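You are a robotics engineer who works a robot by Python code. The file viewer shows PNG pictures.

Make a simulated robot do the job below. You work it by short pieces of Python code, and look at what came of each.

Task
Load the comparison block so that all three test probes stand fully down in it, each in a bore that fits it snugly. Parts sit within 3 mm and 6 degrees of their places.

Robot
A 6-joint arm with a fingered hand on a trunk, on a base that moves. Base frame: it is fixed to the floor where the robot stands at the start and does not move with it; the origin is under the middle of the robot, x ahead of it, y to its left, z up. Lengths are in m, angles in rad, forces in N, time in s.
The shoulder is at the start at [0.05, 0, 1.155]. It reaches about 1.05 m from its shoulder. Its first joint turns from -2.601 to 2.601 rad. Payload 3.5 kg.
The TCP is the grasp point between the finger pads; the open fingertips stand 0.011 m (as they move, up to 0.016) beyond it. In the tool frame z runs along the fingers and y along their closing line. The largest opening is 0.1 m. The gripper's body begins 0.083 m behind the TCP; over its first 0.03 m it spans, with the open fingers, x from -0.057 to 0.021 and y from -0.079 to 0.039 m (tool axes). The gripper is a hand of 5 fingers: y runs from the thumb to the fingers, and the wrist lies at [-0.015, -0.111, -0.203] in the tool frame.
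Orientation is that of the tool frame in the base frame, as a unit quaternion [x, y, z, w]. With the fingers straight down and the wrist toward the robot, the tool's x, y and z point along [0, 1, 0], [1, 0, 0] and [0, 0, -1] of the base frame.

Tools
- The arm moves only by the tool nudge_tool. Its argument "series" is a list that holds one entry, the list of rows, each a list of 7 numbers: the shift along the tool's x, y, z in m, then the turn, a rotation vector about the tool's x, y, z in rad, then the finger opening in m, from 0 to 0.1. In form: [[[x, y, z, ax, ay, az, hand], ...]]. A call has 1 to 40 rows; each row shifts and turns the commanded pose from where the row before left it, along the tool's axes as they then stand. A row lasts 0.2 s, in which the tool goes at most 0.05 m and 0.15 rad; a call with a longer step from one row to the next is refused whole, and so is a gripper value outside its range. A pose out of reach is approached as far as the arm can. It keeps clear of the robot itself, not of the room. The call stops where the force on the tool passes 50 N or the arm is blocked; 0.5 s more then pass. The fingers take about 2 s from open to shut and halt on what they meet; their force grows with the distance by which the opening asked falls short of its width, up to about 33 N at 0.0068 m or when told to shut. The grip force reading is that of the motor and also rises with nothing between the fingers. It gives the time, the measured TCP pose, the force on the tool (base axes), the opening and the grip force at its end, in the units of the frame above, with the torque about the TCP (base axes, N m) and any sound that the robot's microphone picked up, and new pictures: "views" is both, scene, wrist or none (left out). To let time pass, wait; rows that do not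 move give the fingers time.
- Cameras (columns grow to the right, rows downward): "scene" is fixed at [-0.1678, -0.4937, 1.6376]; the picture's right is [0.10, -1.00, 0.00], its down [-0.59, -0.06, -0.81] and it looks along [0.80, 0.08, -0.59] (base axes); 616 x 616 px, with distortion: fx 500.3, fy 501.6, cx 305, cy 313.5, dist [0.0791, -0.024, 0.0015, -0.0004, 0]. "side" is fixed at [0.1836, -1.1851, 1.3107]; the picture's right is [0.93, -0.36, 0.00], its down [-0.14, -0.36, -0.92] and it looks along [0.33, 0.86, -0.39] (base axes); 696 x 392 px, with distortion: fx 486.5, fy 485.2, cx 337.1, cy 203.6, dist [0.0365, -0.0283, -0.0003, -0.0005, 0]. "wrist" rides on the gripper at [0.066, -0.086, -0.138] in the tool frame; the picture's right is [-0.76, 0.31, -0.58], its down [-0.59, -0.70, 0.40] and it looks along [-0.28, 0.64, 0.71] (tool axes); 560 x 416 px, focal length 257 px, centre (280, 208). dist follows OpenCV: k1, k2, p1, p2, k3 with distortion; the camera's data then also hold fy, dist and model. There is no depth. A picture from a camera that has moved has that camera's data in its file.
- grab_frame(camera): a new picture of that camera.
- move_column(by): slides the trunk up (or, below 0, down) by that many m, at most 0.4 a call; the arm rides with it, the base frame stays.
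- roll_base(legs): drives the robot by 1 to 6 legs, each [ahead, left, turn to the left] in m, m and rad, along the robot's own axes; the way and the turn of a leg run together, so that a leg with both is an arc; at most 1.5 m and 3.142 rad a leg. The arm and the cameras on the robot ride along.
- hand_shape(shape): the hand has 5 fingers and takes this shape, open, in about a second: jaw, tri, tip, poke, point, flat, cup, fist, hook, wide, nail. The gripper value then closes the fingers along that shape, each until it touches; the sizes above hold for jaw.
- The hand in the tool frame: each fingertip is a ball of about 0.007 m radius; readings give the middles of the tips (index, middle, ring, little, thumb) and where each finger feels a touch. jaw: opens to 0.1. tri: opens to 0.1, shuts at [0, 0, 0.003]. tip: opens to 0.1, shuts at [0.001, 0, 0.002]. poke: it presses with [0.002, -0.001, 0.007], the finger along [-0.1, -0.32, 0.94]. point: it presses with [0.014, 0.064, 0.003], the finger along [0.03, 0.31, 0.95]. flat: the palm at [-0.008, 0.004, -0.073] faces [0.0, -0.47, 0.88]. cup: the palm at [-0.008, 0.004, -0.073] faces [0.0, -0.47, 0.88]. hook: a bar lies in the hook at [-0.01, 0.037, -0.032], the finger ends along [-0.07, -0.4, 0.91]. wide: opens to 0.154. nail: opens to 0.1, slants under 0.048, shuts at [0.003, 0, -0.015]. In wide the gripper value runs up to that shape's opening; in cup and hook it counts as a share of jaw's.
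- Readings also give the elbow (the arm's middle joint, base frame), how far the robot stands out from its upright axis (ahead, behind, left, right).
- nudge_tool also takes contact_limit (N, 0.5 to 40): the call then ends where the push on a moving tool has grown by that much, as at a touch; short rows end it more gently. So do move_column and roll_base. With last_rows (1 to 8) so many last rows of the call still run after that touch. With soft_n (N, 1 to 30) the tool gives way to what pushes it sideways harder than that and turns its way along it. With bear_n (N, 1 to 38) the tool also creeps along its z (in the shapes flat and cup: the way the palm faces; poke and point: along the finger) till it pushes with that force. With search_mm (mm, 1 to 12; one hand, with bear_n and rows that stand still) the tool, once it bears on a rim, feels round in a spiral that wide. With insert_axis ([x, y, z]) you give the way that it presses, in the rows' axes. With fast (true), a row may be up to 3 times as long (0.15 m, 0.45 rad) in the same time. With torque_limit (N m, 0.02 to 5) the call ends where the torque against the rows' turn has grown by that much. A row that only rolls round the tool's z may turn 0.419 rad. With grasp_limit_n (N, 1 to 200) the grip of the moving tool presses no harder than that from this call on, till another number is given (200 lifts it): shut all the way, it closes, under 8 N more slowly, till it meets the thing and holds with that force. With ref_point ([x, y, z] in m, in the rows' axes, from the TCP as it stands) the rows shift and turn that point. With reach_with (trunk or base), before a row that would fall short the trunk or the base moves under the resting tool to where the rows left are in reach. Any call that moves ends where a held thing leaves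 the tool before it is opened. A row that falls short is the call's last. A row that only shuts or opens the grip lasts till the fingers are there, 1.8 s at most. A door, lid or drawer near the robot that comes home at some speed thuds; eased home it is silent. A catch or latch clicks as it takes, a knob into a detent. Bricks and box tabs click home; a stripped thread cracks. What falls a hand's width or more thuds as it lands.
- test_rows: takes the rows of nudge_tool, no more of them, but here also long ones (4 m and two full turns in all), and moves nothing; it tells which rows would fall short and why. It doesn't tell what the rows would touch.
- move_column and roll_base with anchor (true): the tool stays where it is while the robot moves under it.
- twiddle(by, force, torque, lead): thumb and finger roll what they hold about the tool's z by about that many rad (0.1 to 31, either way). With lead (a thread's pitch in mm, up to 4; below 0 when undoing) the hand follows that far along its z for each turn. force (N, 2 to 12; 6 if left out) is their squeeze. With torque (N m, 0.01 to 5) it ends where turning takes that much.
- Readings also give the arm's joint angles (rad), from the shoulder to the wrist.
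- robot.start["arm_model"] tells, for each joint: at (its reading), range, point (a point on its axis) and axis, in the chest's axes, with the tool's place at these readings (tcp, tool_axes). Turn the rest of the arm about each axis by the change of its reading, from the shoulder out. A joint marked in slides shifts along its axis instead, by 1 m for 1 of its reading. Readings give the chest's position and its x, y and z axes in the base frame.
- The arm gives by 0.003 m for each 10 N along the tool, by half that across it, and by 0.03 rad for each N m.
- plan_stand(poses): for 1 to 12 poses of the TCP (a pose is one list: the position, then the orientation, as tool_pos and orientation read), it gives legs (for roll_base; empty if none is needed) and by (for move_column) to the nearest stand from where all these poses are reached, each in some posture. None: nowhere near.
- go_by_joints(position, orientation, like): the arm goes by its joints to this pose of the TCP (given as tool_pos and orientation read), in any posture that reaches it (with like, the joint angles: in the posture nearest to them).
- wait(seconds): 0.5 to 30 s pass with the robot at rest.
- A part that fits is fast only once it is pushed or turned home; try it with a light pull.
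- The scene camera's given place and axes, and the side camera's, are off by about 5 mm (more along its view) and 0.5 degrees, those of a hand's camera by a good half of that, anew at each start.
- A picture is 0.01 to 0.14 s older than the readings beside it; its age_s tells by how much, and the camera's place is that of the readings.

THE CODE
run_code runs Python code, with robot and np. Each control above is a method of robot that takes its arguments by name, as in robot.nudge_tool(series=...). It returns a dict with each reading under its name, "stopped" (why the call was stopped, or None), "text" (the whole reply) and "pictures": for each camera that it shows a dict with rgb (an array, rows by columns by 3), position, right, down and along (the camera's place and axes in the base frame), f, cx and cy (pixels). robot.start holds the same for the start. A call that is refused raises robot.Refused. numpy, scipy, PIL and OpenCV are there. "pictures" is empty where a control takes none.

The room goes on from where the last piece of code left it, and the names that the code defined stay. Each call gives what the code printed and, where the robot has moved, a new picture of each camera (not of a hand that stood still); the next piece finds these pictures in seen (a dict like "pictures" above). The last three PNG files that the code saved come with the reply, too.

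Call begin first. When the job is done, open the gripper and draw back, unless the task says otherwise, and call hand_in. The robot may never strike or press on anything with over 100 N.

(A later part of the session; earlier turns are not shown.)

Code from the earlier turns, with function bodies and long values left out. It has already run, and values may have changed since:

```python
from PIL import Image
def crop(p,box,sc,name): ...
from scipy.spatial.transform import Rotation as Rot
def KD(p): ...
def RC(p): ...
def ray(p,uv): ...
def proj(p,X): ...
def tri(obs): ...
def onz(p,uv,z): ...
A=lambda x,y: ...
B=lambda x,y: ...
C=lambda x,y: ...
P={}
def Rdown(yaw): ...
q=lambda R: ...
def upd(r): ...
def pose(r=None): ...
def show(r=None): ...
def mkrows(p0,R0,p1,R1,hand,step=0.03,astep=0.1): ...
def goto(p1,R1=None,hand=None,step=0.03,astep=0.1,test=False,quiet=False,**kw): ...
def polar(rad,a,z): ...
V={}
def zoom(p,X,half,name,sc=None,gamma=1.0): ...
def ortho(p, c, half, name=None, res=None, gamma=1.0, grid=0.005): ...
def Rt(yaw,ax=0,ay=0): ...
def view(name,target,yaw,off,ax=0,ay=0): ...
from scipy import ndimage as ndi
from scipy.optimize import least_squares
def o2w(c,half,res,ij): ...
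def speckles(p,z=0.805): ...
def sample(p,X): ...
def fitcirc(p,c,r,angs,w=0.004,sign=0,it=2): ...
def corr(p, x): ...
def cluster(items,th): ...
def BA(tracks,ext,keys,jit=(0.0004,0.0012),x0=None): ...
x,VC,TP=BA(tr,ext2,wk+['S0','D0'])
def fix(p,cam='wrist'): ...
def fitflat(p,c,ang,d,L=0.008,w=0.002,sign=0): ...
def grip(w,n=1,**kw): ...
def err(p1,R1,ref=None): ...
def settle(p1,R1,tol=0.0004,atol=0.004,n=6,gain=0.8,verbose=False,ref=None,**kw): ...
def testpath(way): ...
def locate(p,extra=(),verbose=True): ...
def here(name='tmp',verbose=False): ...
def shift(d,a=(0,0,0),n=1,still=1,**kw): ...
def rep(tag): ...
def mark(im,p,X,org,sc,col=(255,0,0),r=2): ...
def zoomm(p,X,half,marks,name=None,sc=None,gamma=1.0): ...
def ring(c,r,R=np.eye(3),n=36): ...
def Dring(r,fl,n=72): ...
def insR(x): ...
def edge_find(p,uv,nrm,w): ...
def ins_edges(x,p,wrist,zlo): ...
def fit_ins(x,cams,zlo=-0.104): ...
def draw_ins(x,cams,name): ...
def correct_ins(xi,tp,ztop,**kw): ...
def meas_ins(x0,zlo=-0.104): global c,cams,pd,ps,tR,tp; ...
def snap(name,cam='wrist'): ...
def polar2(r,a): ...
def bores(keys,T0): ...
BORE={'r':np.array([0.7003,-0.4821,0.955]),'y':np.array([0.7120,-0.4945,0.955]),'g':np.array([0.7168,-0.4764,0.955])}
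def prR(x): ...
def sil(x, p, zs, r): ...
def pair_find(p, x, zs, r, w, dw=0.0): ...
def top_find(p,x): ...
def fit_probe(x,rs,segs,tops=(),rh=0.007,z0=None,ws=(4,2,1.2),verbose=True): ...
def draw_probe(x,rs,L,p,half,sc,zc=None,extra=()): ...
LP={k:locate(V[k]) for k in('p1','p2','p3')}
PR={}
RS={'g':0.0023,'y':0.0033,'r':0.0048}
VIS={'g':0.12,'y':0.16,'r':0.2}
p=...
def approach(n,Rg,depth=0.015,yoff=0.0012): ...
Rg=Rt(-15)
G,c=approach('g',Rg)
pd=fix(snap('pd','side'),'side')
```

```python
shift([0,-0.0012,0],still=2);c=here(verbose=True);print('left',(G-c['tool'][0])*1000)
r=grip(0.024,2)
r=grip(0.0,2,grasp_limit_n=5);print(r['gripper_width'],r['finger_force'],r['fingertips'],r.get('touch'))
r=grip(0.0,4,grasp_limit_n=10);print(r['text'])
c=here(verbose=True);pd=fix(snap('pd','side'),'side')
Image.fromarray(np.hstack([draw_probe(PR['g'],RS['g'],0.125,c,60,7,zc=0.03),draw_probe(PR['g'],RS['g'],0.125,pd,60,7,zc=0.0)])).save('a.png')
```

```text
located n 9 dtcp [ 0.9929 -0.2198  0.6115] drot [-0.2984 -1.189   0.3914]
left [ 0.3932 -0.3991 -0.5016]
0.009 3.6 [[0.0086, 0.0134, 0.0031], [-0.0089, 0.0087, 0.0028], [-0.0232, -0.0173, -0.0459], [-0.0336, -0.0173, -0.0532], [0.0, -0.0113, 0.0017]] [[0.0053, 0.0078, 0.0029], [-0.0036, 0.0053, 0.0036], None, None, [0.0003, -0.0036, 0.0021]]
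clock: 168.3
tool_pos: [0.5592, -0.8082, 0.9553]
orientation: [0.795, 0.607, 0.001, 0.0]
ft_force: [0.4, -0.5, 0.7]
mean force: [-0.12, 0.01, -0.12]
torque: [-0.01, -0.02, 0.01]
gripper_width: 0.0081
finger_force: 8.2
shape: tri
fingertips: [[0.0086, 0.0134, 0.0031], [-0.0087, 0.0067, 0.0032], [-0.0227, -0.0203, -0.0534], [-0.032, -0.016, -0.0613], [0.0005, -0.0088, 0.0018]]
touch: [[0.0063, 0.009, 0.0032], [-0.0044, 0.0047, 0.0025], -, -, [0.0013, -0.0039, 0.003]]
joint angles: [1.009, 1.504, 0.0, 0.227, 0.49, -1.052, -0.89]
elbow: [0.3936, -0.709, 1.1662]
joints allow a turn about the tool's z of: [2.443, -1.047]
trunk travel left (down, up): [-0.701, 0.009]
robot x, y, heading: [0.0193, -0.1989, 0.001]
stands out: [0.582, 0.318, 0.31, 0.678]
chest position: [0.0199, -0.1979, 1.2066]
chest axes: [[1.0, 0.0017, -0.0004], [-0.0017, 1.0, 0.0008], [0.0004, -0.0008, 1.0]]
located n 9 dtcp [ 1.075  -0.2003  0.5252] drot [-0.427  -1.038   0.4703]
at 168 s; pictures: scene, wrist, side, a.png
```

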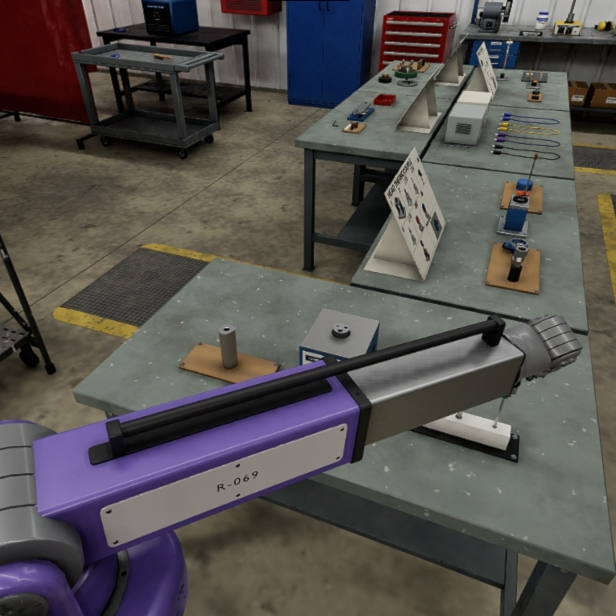

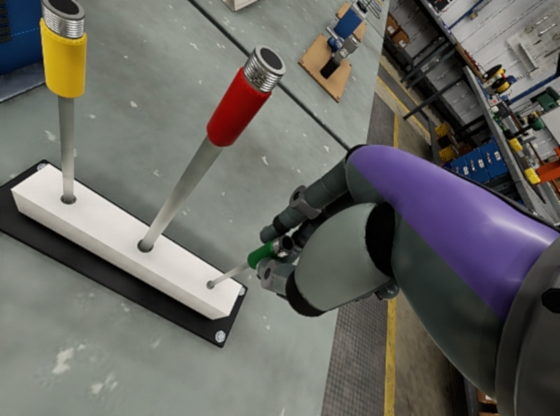

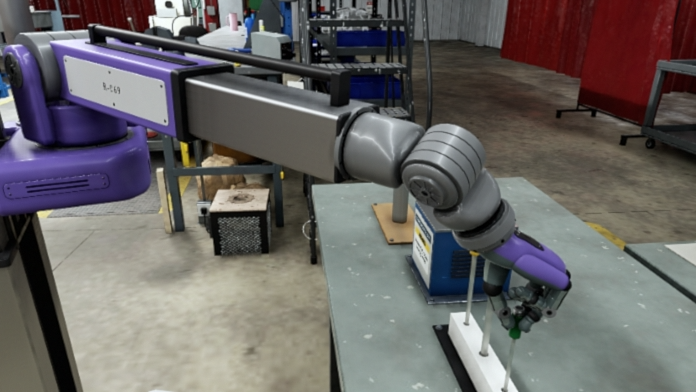

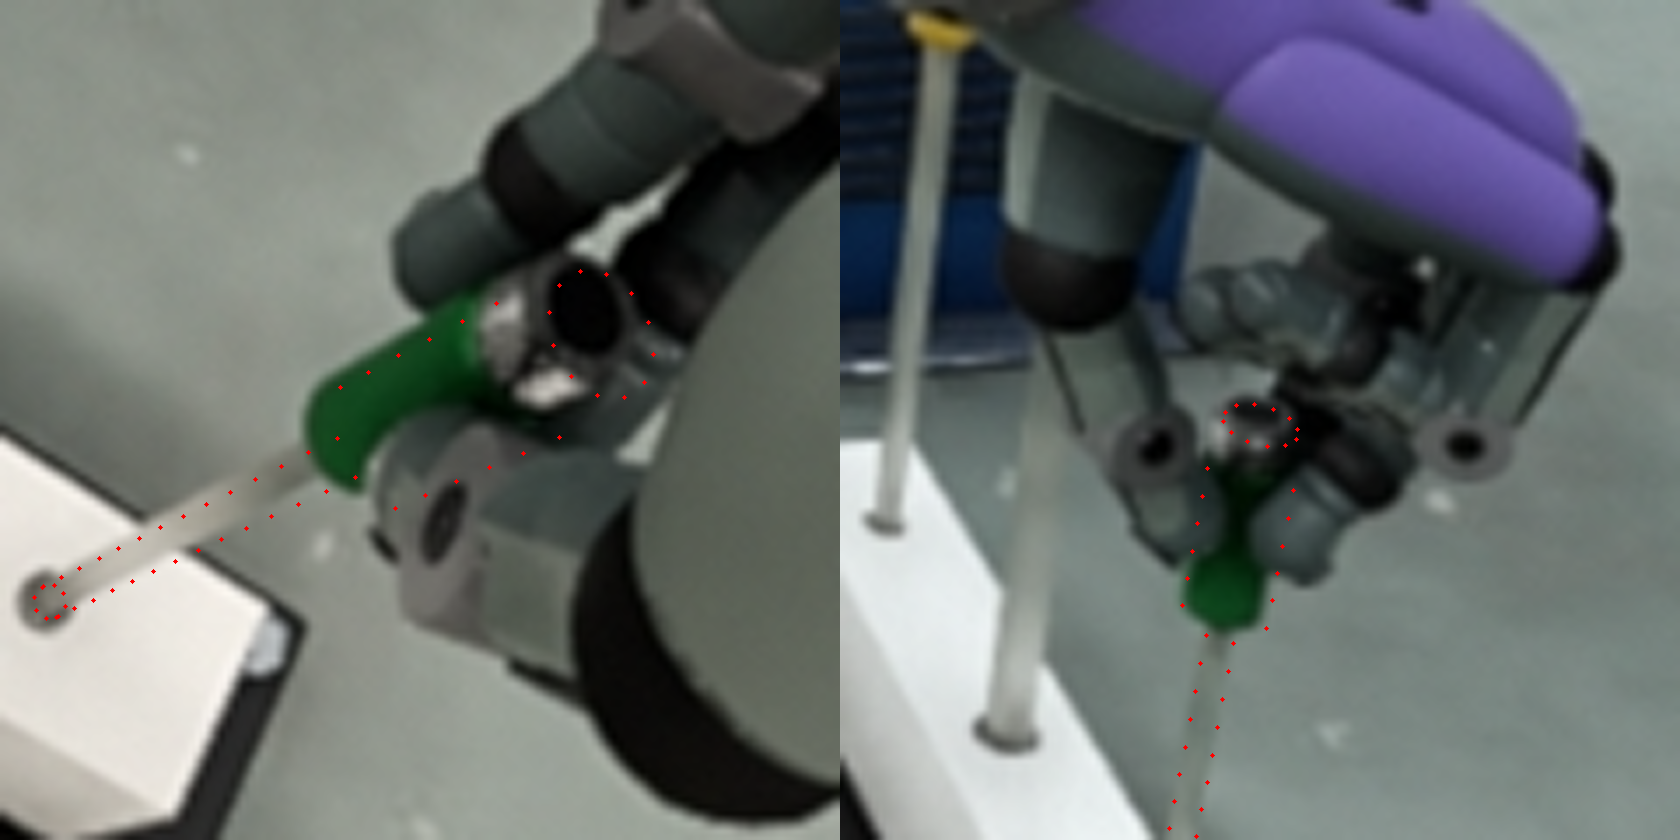

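```python
r=shift([0,0,0.06],n=12,still=2,contact_limit=5);show();print(r['fingertips'],r.get('touch'))
c=here(verbose=True);pd=fix(snap('pd','side'),'side');ps=fix(snap('ps','scene'),'scene')
tp,tR=c['tool'];x0=np.r_[tp+tR@np.array([0.002,0.002,-0.015]),0,0]
Image.fromarray(np.hstack([draw_probe(x0,RS['g'],0.16,c,70,6),draw_probe(x0,RS['g'],0.16,pd,70,6)])).save('a.png')
```

```text
t 171.6 pos [ 0.5582 -0.8089  1.0159] z [ 0.0016  0.0012 -1.    ] yaw -15.27 F [-0.5, 0.0, 0.3] T [0.01, -0.02, 0.0] w 0.0034 ff 10.5 stop None
[[0.0086, 0.0134, 0.0031], [-0.009, 0.0056, 0.0034], [-0.0227, -0.0197, -0.0547], [-0.032, -0.016, -0.0613], [0.0001, -0.0083, 0.0032]] [[0.006, 0.0092, 0.0029], [-0.0038, 0.0037, 0.0032], None, None, [0.0008, -0.0024, 0.0031]]
located n 17 dtcp [-0.1958 -0.6053  0.7107] drot [-0.4487 -0.6607 -0.6168]
at 172 s; pictures: scene, wrist, side, a.png
```

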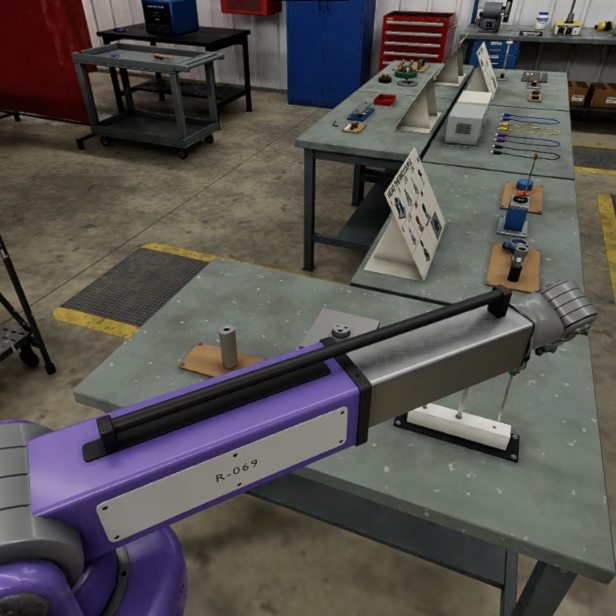

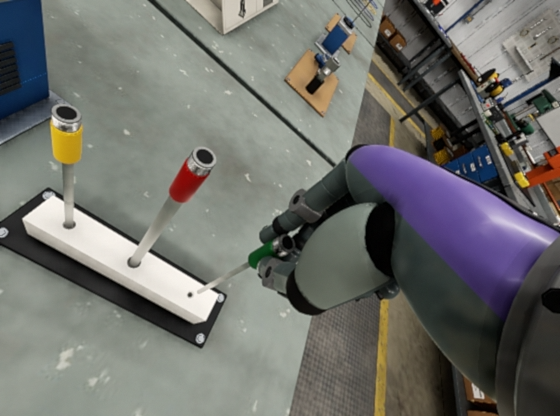

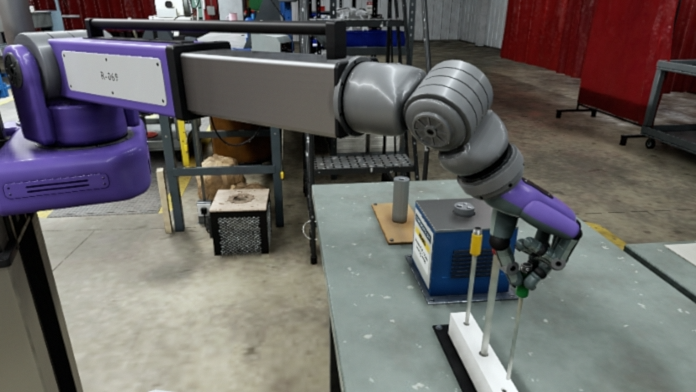

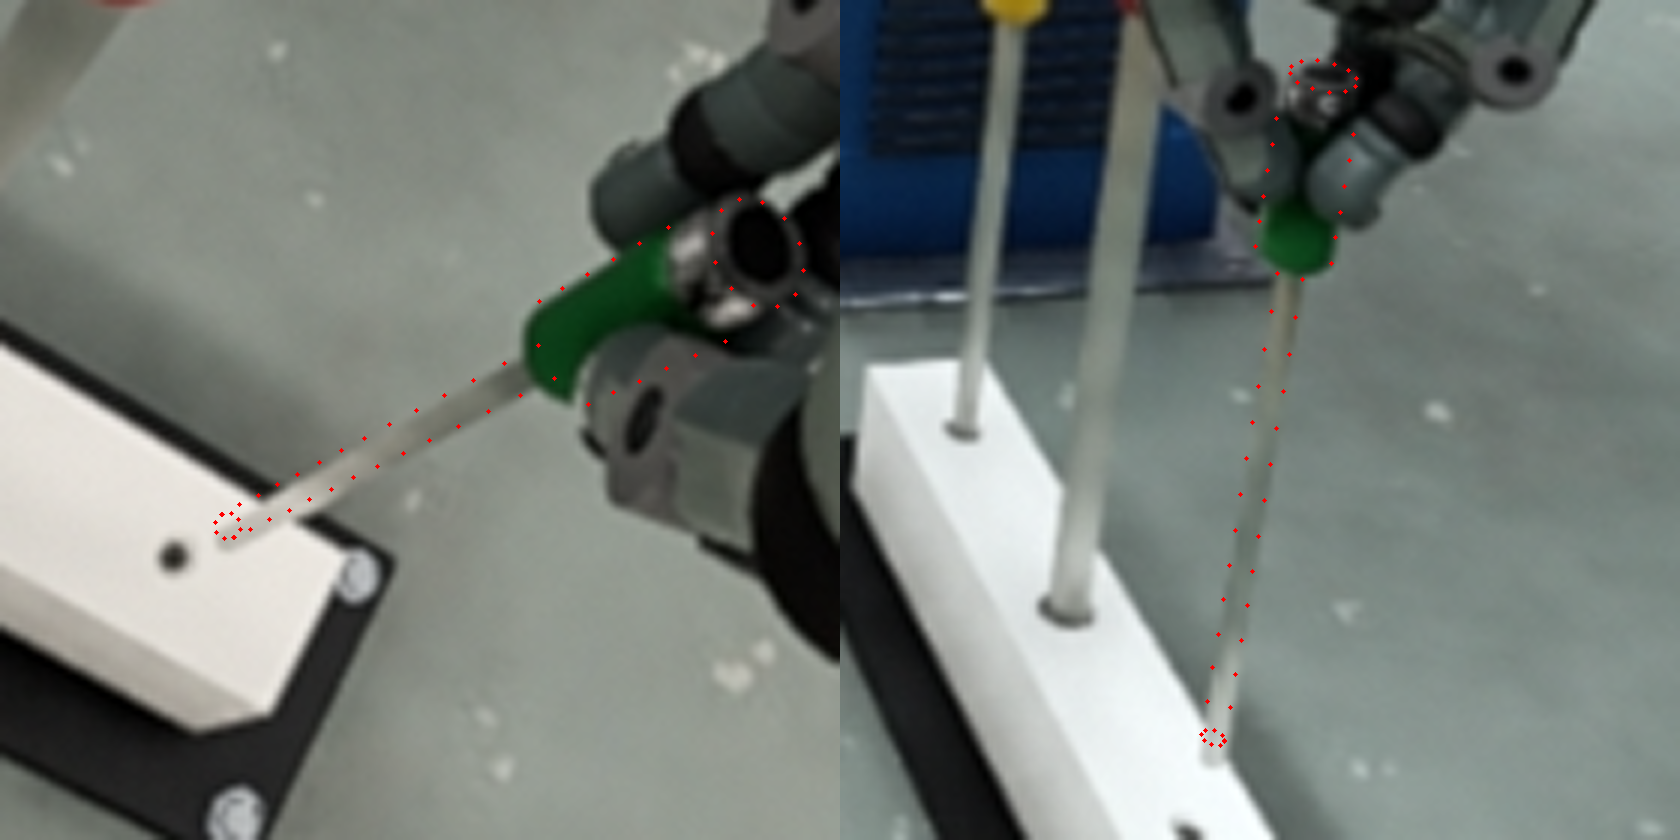

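```python
p,R=pose();goto([p[0],p[1],1.135],Rt(-20),step=0.015)
goto([0.66,-0.76,1.135],Rt(-25),step=0.015)
Rp=Rt(-25);Gp=BORE['g']-Rp@np.array([0.001,0.001,0.150])
goto([Gp[0],Gp[1],1.135],Rp,step=0.015)
goto(Gp+[0,0,0.012],Rp,step=0.01)
r=upd(robot.wait(seconds=0.6));print(r['fingertips'],r.get('touch'))
LEN={'g':0.165,'y':0.205,'r':0.245}
def look3():
    global c,ps,pd,tp,tR
    c=here(verbose=True);pd=fix(snap('pd','side'),'side');ps=fix(snap('ps','scene'),'scene');tp,tR=c['tool']
def draw3(x,n,name='a.png',zc=None,half=(30,22,25)):
    ex=[ring(BORE[n],RS[n]+0.001,n=16)]
    Image.fromarray(np.hstack([draw_probe(x,RS[n],LEN[n],p,h,600//(2*h),zc=LEN[n]-0.01 if zc is None else zc,extra=ex)[:572,:572] for p,h in zip((c,ps,pd),half)])).save(name)
look3();x0=np.r_[tp+tR@np.array([0.002,0.002,-0.015]),0,0]
draw3(x0,'g');draw3(x0,'g','b.png',zc=0.08,half=(75,50,60))
```

```text
t 173.9 pos [ 0.5596 -0.8091  1.135 ] z [-0.0007  0.0044 -1.    ] yaw -19.7 F [0.4, 0.2, 0.0] T [0.04, 0.02, 0.0] w 0.0038 ff 9.9 stop None
t 175.9 pos [ 0.6597 -0.7599  1.1351] z [-0.0034 -0.0021 -1.    ] yaw -25.32 F [0.1, 1.5, 0.3] T [-0.02, -0.01, -0.01] w 0.0038 ff 9.6 stop None
t 181.2 pos [ 0.7136 -0.4769  1.1329] z [ 0.0032 -0.0051 -1.    ] yaw -24.91 F [1.3, 0.5, -0.2] T [0.03, -0.02, -0.01] w 0.0058 ff 7.2 stop None
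t 182.0 pos [ 0.716  -0.4776  1.1165] z [ 0.0032 -0.0051 -1.    ] yaw -24.91 F [-0.1, -0.2, -0.3] T [0.01, 0.03, 0.0] w 0.0055 ff 6.8 stop None
[[0.0096, 0.0123, 0.0036], [-0.0086, 0.0056, 0.003], [-0.0227, -0.0197, -0.0547], [-0.032, -0.016, -0.0613], [0.0, -0.0095, 0.002]] [[0.0065, 0.0091, 0.0026], [-0.0043, 0.0048, 0.0023], None, None, [0.0012, -0.0031, 0.002]]
located n 32 dtcp [-0.3782  0.0567  0.0209] drot [ 1.5171 -0.3372  0.0998]
at 183 s; pictures: scene, wrist, side, a.png, b.png
```

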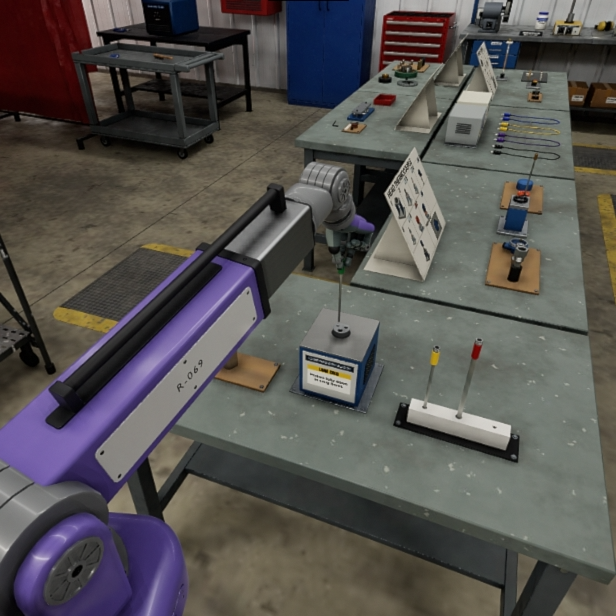

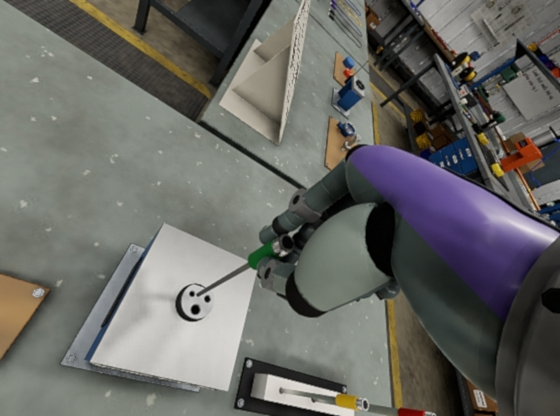

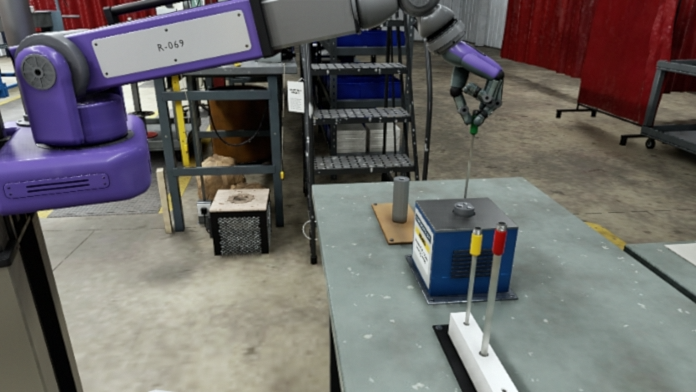

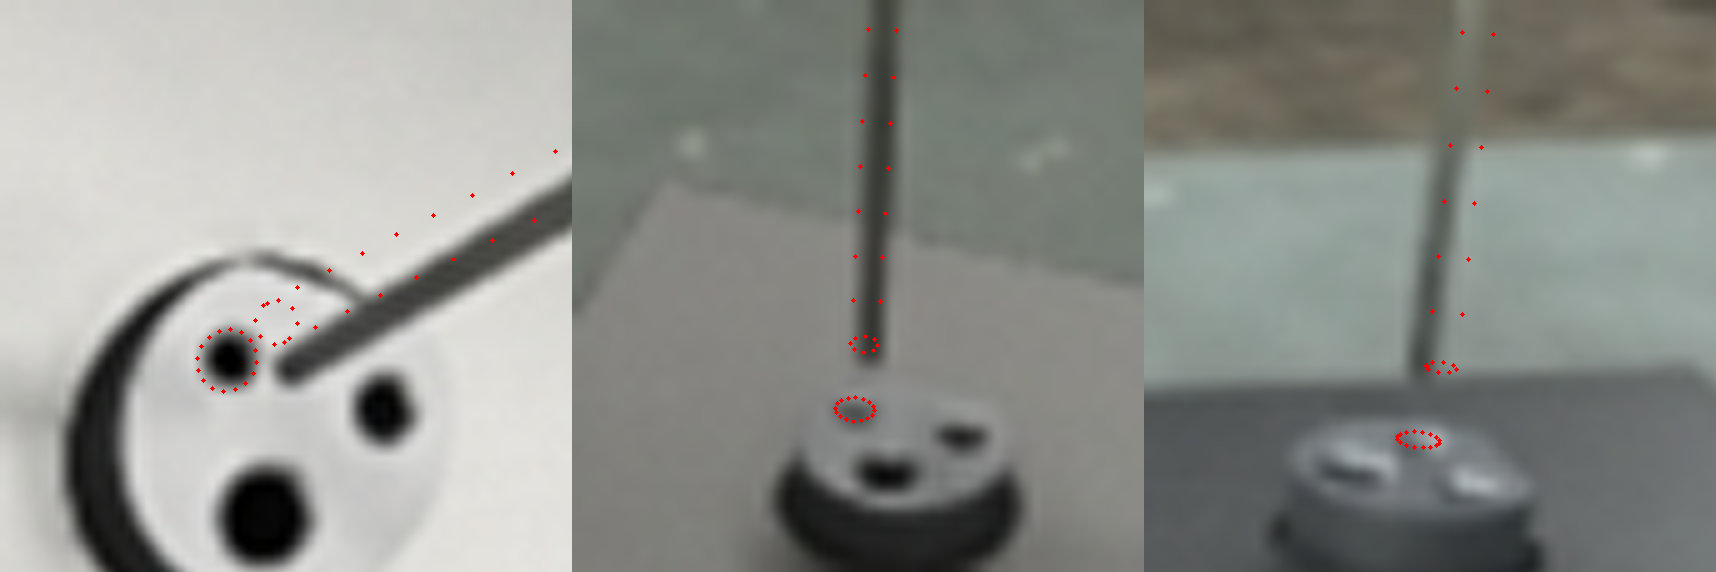

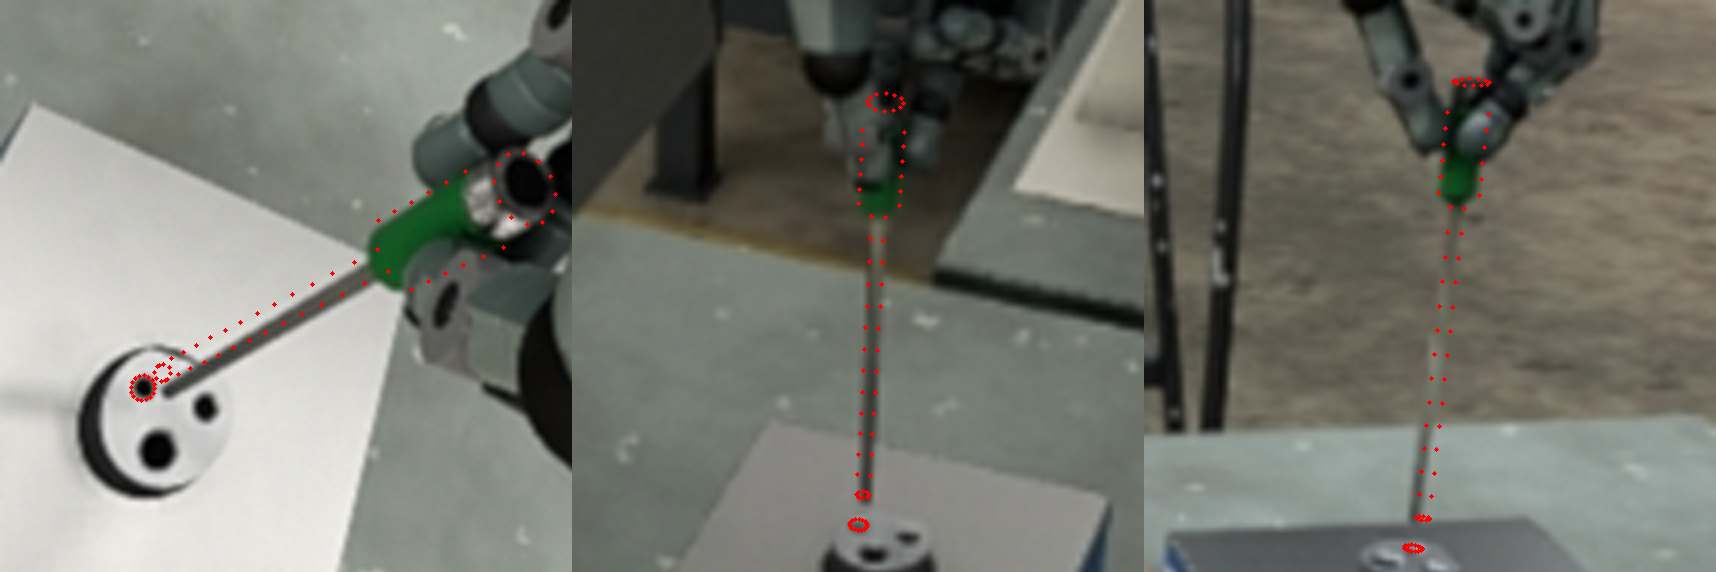

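```python
def meas_probe(n,x0=None,depth=0.0,first=False):
    global c
    look3()
    L=LEN[n]-depth
    if x0 is None: x0=np.r_[tp+tR@INH[n][0],*Rot.align_vectors([tR@INH[n][1]],[[0,0,1]])[0].as_rotvec()[:2]]
    sg=[(c,None,(0.065,L-0.008)),(ps,None,(0.05,L-0.008)),(pd,None,(0.05,L-0.012))]
    x=fit_probe(x0,RS[n],sg,ws=(6,3,1.5,1) if first else (3,1.5,1),verbose=False)
    uv,rr=top_find(c,x)
    x=fit_probe(x,RS[n],sg,tops=[(c,uv)],ws=(1.5,1))
    ax=prR(x)[:,2];tip=x[:3]-ax*LEN[n];at=x[:3]-ax*(x[2]-0.955)/ax[2]
    INH[n]=(tR.T@(x[:3]-tp),tR.T@ax)
    print('tip-bore',(tip-BORE[n])*1000,'axis at mouth',(at-BORE[n])[:2]*1000,'in hand',INH[n][0]*1000,INH[n][1])
    return x
INH={}
xg=meas_probe('g',x0,first=True);draw3(xg,'g');draw3(xg,'g','b.png',zc=0.08,half=(75,50,60))
```

```text
located n 31 dtcp [-0.3574  0.0716 -0.0059] drot [ 1.468  -0.324   0.1168]
top [ 0.7195 -0.4769  1.1331] tilt deg [-0.603   1.9672] res 0.057
tip-bore [-2.9706 -2.2548 13.2498] axis at mouth [-3.4257 -2.3943] in hand [  2.6463   2.3992 -15.7541] [ 0.0204  0.0305 -0.9993]
at 183 s; pictures: a.png, b.png
```

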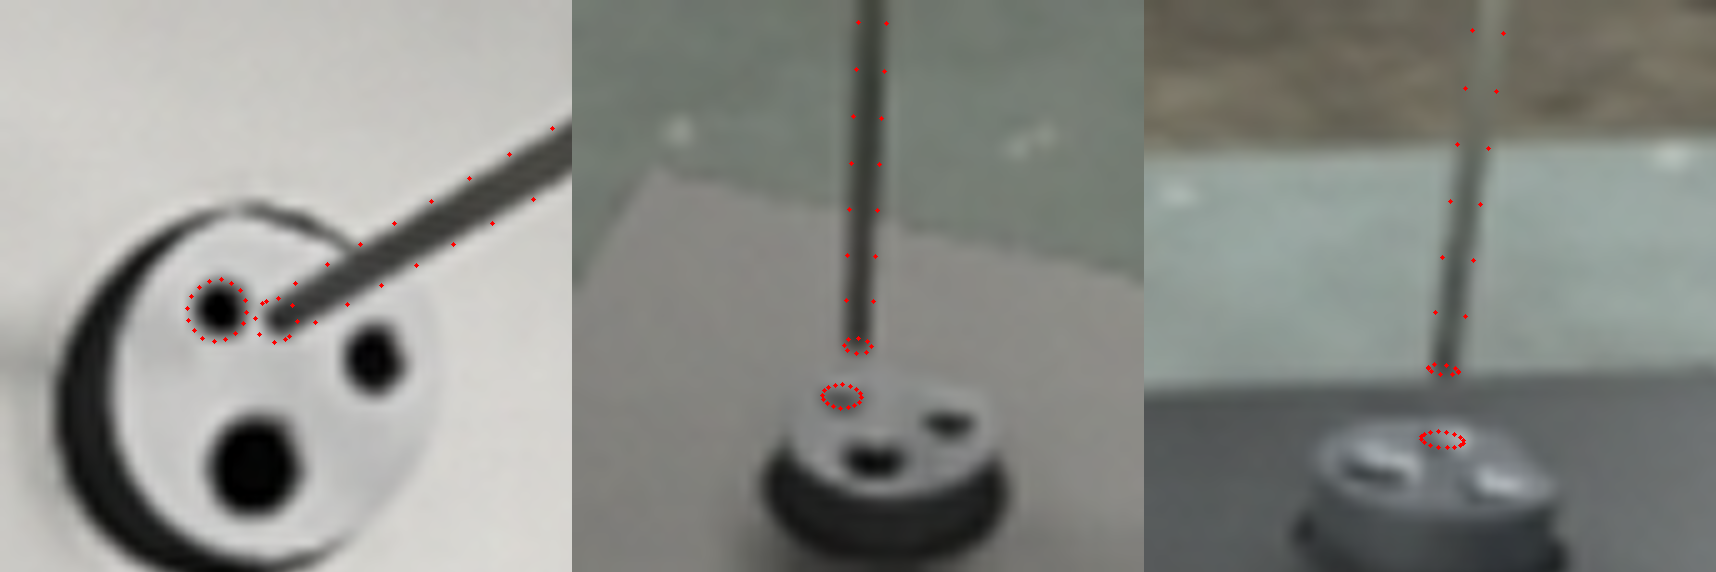

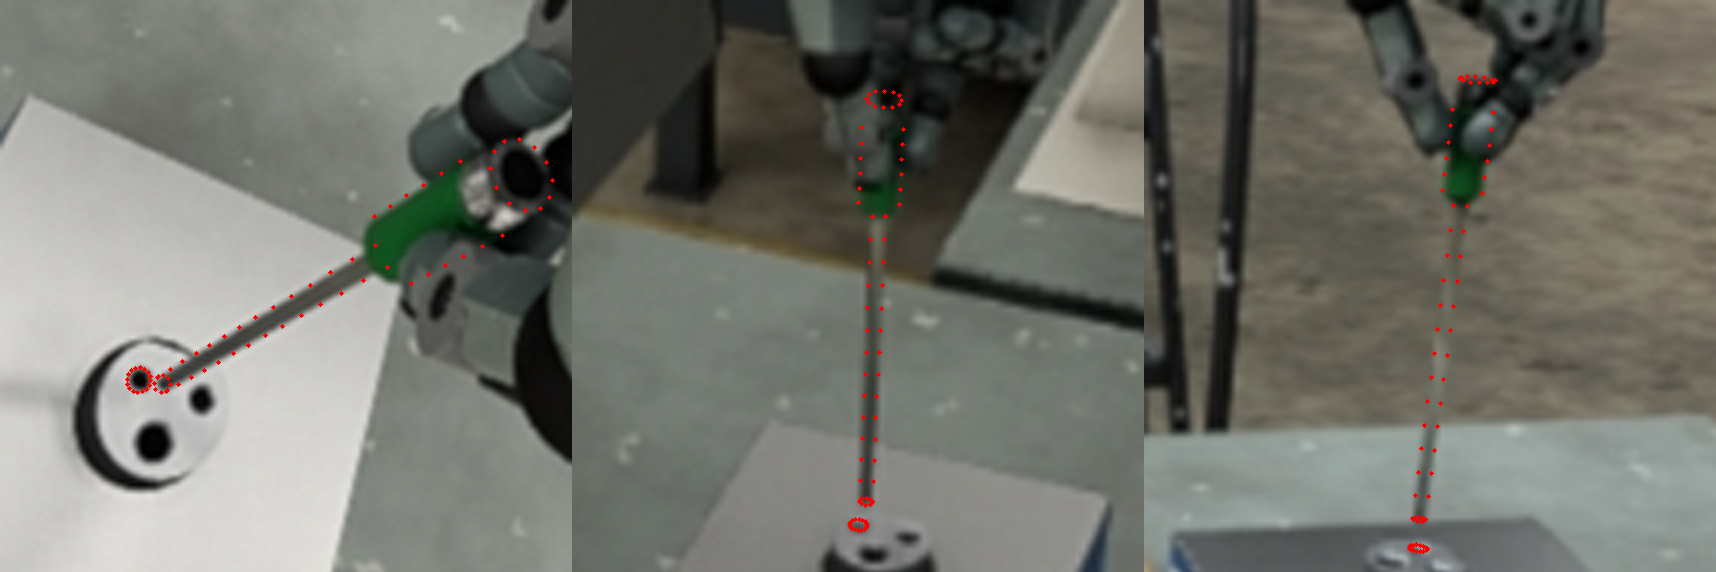

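```python
def align(n,x,h,rot=True,g=1.0,**kw):
    ax=prR(x)[:,2];tip=x[:3]-ax*LEN[n]
    Rw=prR(x).T if rot else np.eye(3)
    tgt=BORE[n]+[0,0,h];tgt=tip+(tgt-tip)*[g,g,1]
    ntp=tgt+Rw@(tp-tip);a=Rot.from_matrix(Rw).as_rotvec()
    print('move',(ntp-tp)*1000,np.degrees(a))
    r=shift(ntp-tp,a,n=3,still=2,**kw)
    print('  w',r['gripper_width'],'ff',r['finger_force'],r['stopped']);return r
align('g',xg,0.005,contact_limit=3)
xg=meas_probe('g');draw3(xg,'g')
```

```text
move [-2.1502  0.685  -8.2606] [ 0.603  -1.9672  0.    ]
  w 0.0054 ff 7.0 None
located n 34 dtcp [-0.043  -0.1884 -1.1557] drot [0.1548 0.971  1.5666]
top [ 0.7169 -0.4759  1.1251] tilt deg [0.042  0.0777] res 0.1
tip-bore [-0.1133  0.615   5.0574] axis at mouth [-0.1201  0.6187] in hand [  2.8022   2.1661 -16.0368] [ 0.0213  0.0291 -0.9993]
at 184 s; pictures: scene, wrist, side, a.png
```

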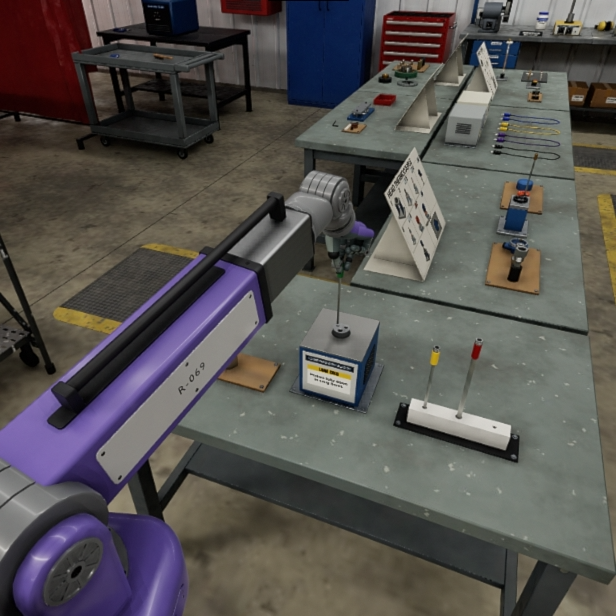

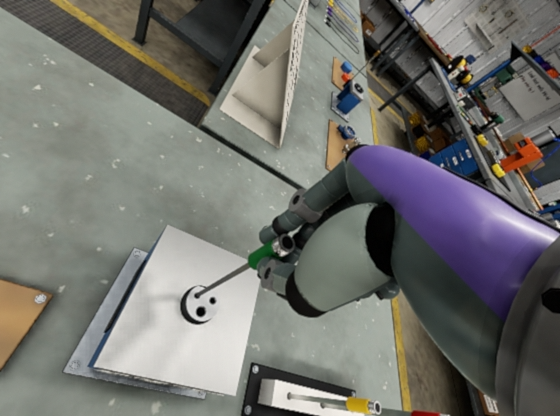

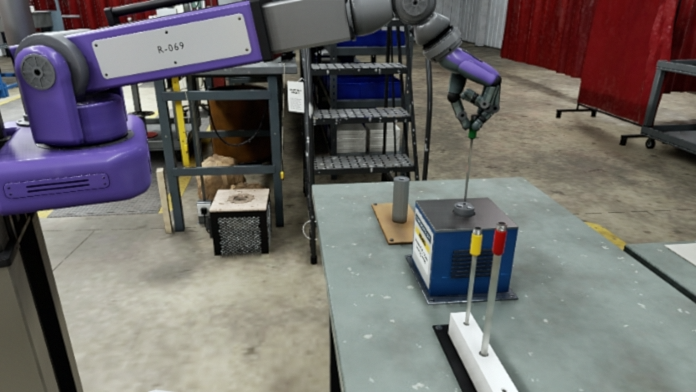

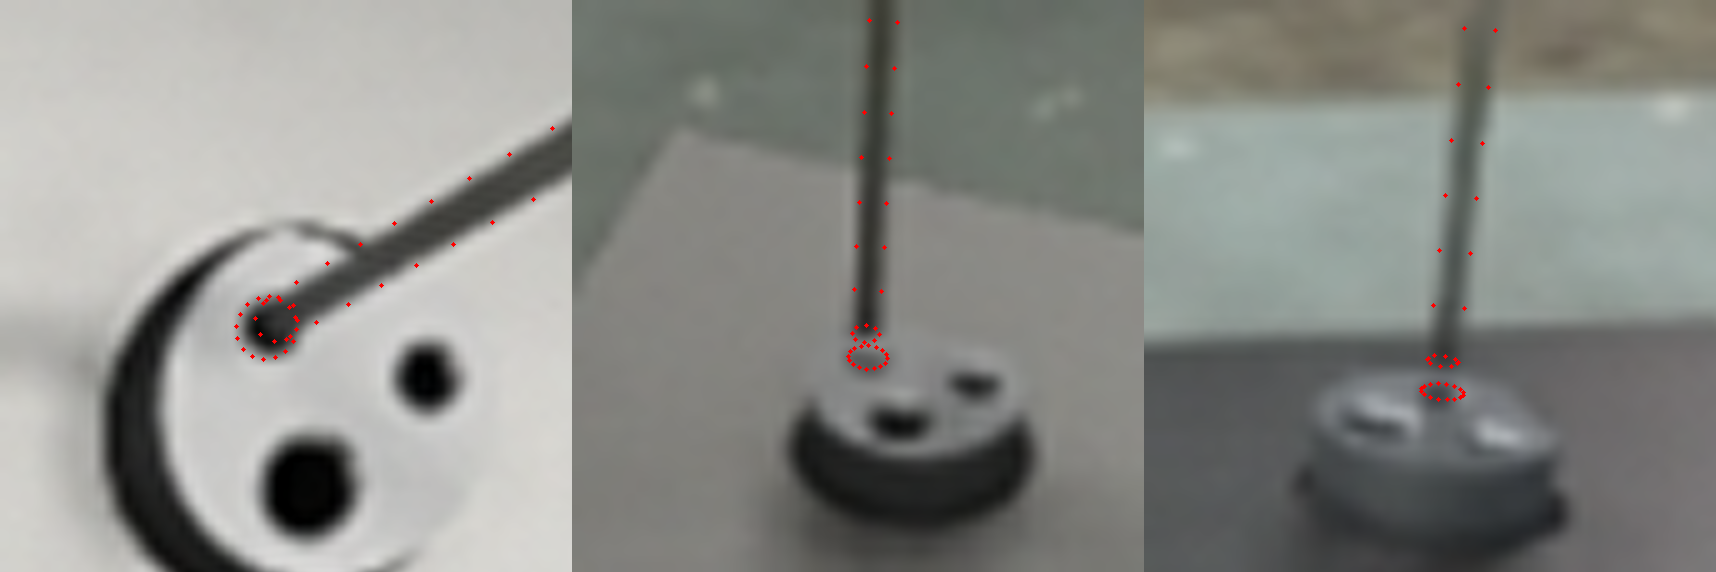

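```python
r=shift([0,-0.0003,-0.013],n=10,still=3,contact_limit=2.5);show();print(r.get('mean force'))
xg=meas_probe('g',depth=0.008);draw3(xg,'g')
```

```text
t 186.6 pos [ 0.7135 -0.4758  1.0961] z [ 0.0334  0.0071 -0.9994] yaw -24.92 F [-0.3, 0.1, 0.3] T [-0.01, 0.01, 0.0] w 0.0054 ff 7.8 stop None
[0.01, 0.36, -0.2]
located n 36 dtcp [-0.1388  0.248  -0.3317] drot [-0.6213  1.0372  0.8529]
top [ 0.7165 -0.476   1.1134] tilt deg [-0.1568 -0.0746] res 0.056
tip-bore [-0.0544 -0.0987 -6.6207] axis at mouth [-0.0631 -0.0806] in hand [  3.1324   1.6599 -16.6739] [ 0.0238  0.0249 -0.9994]
at 187 s; pictures: scene, wrist, side, a.png
```

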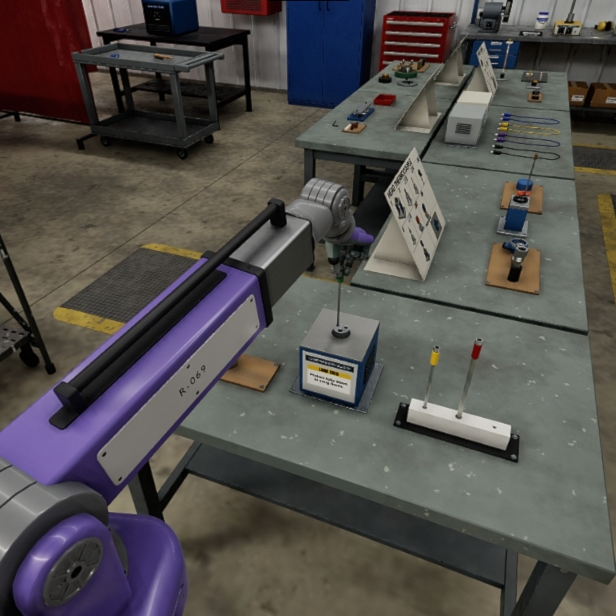

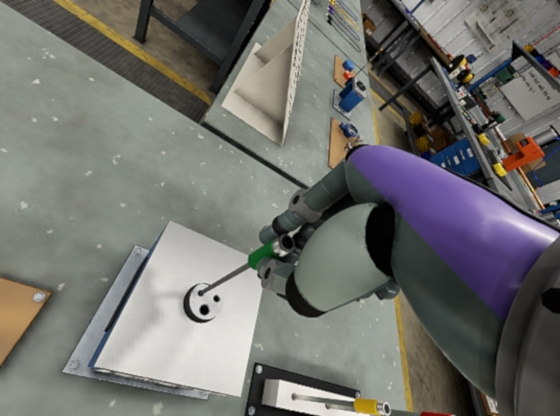

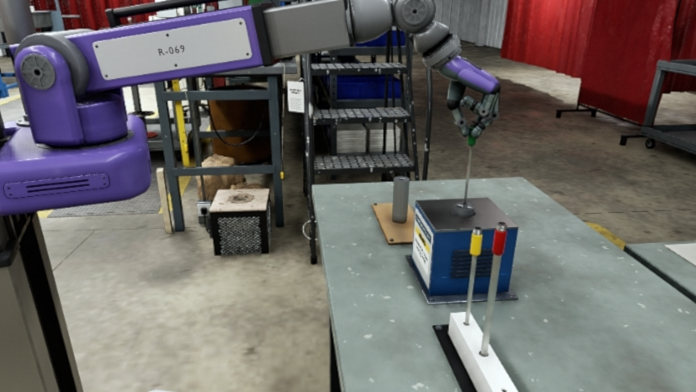

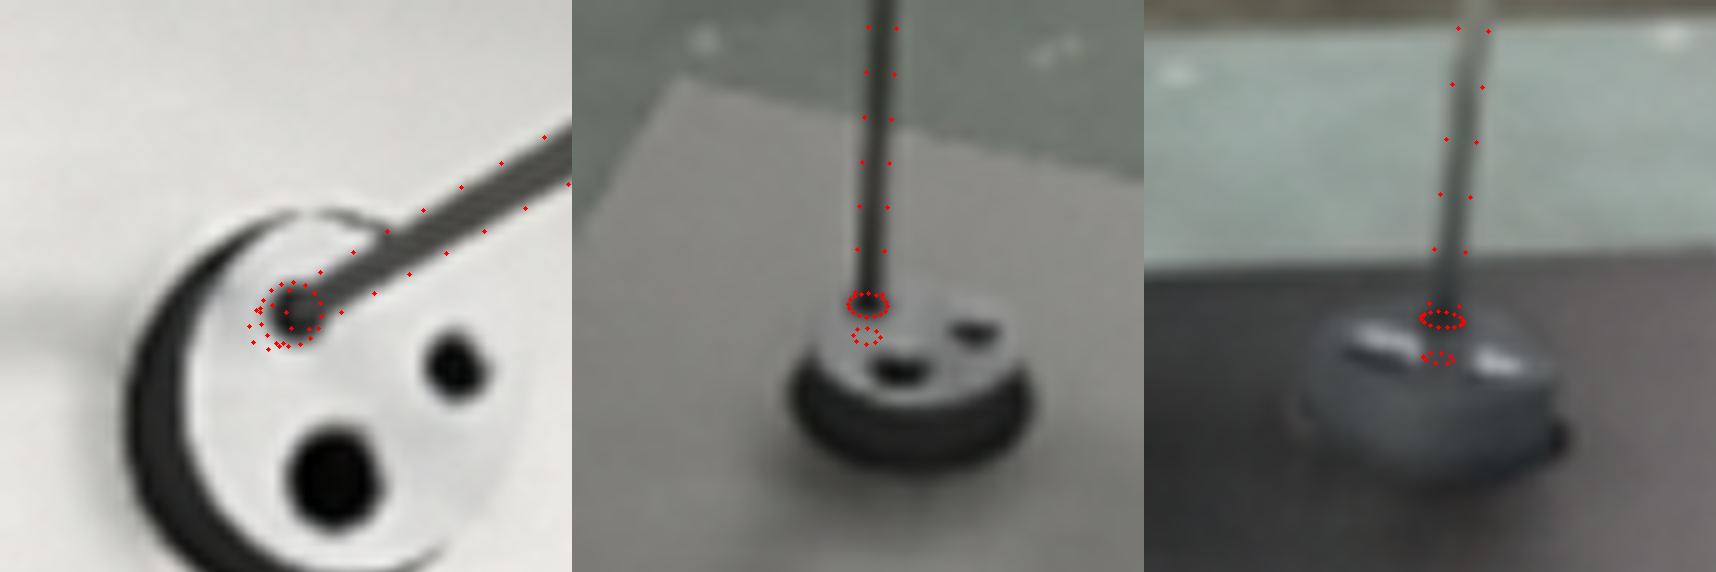

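```python
def feed(xy,dz,k,lim=3.0):
    for i in range(k):
        p,R=pose();d=np.r_[(np.array(xy)-p[:2])*0.5,-dz]
        r=shift(d,n=max(2,int(dz/0.0025)),still=3,contact_limit=lim);show();print('   ',r.get('mean force'),r.get('touch'))
        if r['stopped']:break
    return r
xy=pose()[0][:2]+[0.0002,-0.0002]
r=feed(xy,0.02,4)
```

```text
t 189.0 pos [ 0.7127 -0.4769  1.0766] z [ 0.0334  0.0071 -0.9994] yaw -24.92 F [-1.0, 0.5, -0.9] T [0.03, 0.01, 0.02] w 0.0054 ff 6.7 stop None
    [0.11, 0.02, -0.14] [[0.0078, 0.0085, 0.0031], [-0.0034, 0.0053, 0.0029], None, None, [0.0007, -0.0027, 0.0021]]
t 191.4 pos [ 0.7144 -0.4764  1.0571] z [ 0.0334  0.0071 -0.9994] yaw -24.92 F [1.2, -0.2, -0.5] T [0.02, 0.0, -0.03] w 0.0054 ff 6.9 stop None
    [0.03, -0.18, -0.35] [[0.0065, 0.0091, 0.0031], [-0.0041, 0.005, 0.0036], None, None, [0.0011, -0.0031, 0.0021]]
t 193.8 pos [ 0.7149 -0.4766  1.0372] z [ 0.0334  0.0071 -0.9994] yaw -24.92 F [-0.6, -0.2, -0.7] T [0.0, 0.02, -0.01] w 0.0054 ff 6.9 stop None
    [-0.28, 0.05, -0.45] [[0.0066, 0.0092, 0.0033], [-0.004, 0.0057, 0.0036], None, None, [0.0008, -0.0022, 0.0022]]
t 196.2 pos [ 0.7138 -0.4766  1.0178] z [ 0.0362  0.0065 -0.9993] yaw -24.93 F [-0.4, 0.0, -0.5] T [-0.05, 0.01, -0.02] w 0.0054 ff 6.5 stop None
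    [0.35, -0.54, 0.08] [[0.0067, 0.0088, 0.0029], [-0.0031, 0.0046, 0.0034], None, None, [0.0011, -0.0031, 0.0023]]
at 196 s; pictures: scene, wrist, side
```

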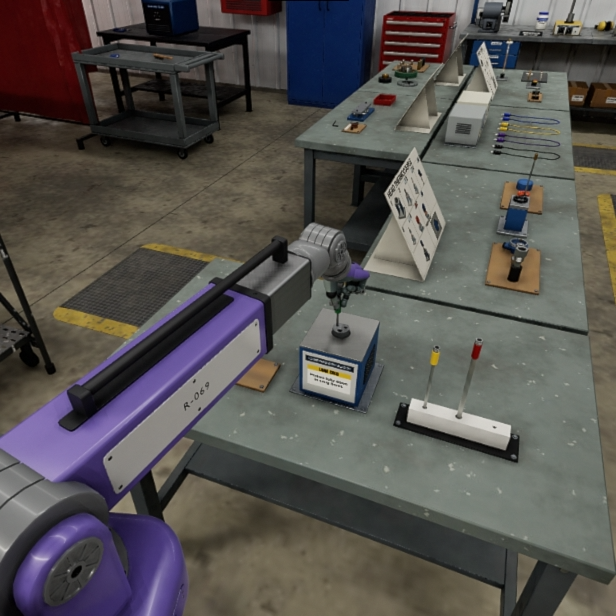

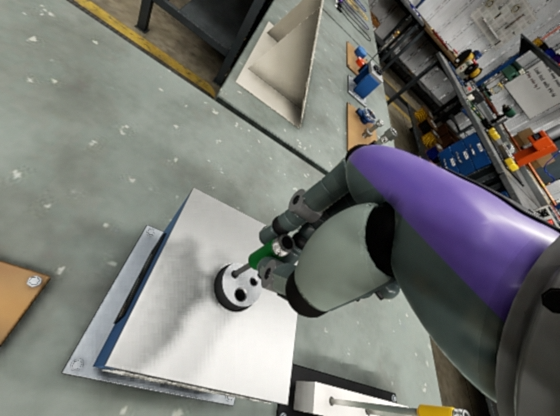

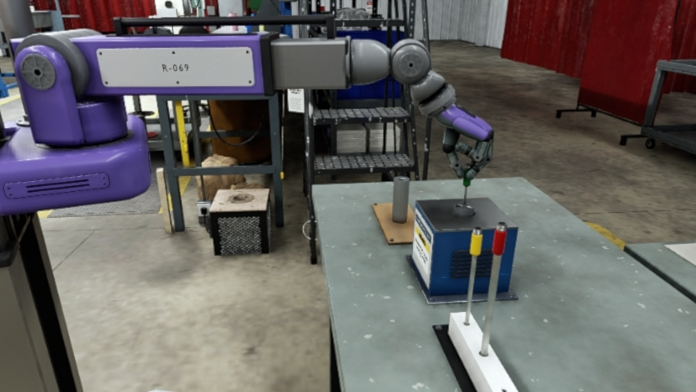

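```python
r=feed(xy,0.014,2,lim=3.0);print(r['text'])
look3();uv,rr=top_find(c,np.r_[tp+tR@INH['g'][0],0,0]);print(tp+tR@INH['g'][0],uv,proj(c,tp+tR@INH['g'][0]))
x_=np.r_[tp+tR@INH['g'][0],0,0];draw3(x_,'g',zc=0.03,half=(50,30,30))
```

```text
t 198.0 pos [ 0.713  -0.4745  1.004 ] z [ 0.0362  0.0065 -0.9993] yaw -24.93 F [0.3, -0.9, 2.8] T [0.01, -0.03, 0.03] w 0.0048 ff 10.3 stop None
    [-0.1, -0.85, 2.29] [[0.0058, 0.0089, 0.003], [-0.0055, 0.0036, 0.0032], None, None, [0.001, -0.0033, 0.0017]]
t 199.0 pos [ 0.7141 -0.4757  1.0043] z [ 0.0362  0.0065 -0.9993] yaw -24.93 F [-0.1, -0.8, 1.1] T [-0.01, -0.06, 0.01] w 0.004 ff 10.3 stop stopped in row 2: the force on the tool changed by as much as was asked; the commanded pose now lies on the row's line, as far along as the tool got
    None [[0.006, 0.0088, 0.003], [-0.0051, 0.0043, 0.0028], None, None, [0.0003, -0.0046, 0.0026]]
clock: 199.0
tool_pos: [0.7141, -0.4757, 1.0043]
orientation: [0.843, 0.538, 0.017, 0.007]
ft_force: [-0.1, -0.8, 1.1]
torque: [-0.01, -0.06, 0.01]
gripper_width: 0.004
finger_force: 10.3
shape: tri
fingertips: [[0.0079, 0.0119, 0.0029], [-0.009, 0.0049, 0.0027], [-0.0227, -0.0197, -0.0547], [-0.032, -0.016, -0.0613], [-0.0002, -0.0086, 0.0029]]
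touch: [[0.006, 0.0088, 0.003], [-0.0051, 0.0043, 0.0028], -, -, [0.0003, -0.0046, 0.0026]]
joint angles: [0.438, 1.567, 0.0, 0.105, 0.023, -0.894, -0.003]
elbow: [0.5101, -0.4021, 1.2025]
joints allow a turn about the tool's z of: [2.269, -2.269]
trunk travel left (down, up): [-0.701, 0.009]
robot x, y, heading: [0.0193, -0.1989, 0.001]
stands out: [0.733, 0.318, 0.31, 0.346]
chest position: [0.0207, -0.1971, 1.2062]
chest axes: [[1.0, 0.0017, -0.0006], [-0.0017, 1.0, 0.0], [0.0006, 0.0, 1.0]]
stopped in row 2: the force on the tool changed by as much as was asked; the commanded pose now lies on the row's line, as far along as the tool got
located n 28 dtcp [ 1.2062 -1.0059  0.9938] drot [-1.0105 -0.593  -0.4779]
[ 0.717  -0.474   1.0208] [287.638  242.8749] [286.992  242.2345]
at 199 s; pictures: scene, wrist, side, a.png
```

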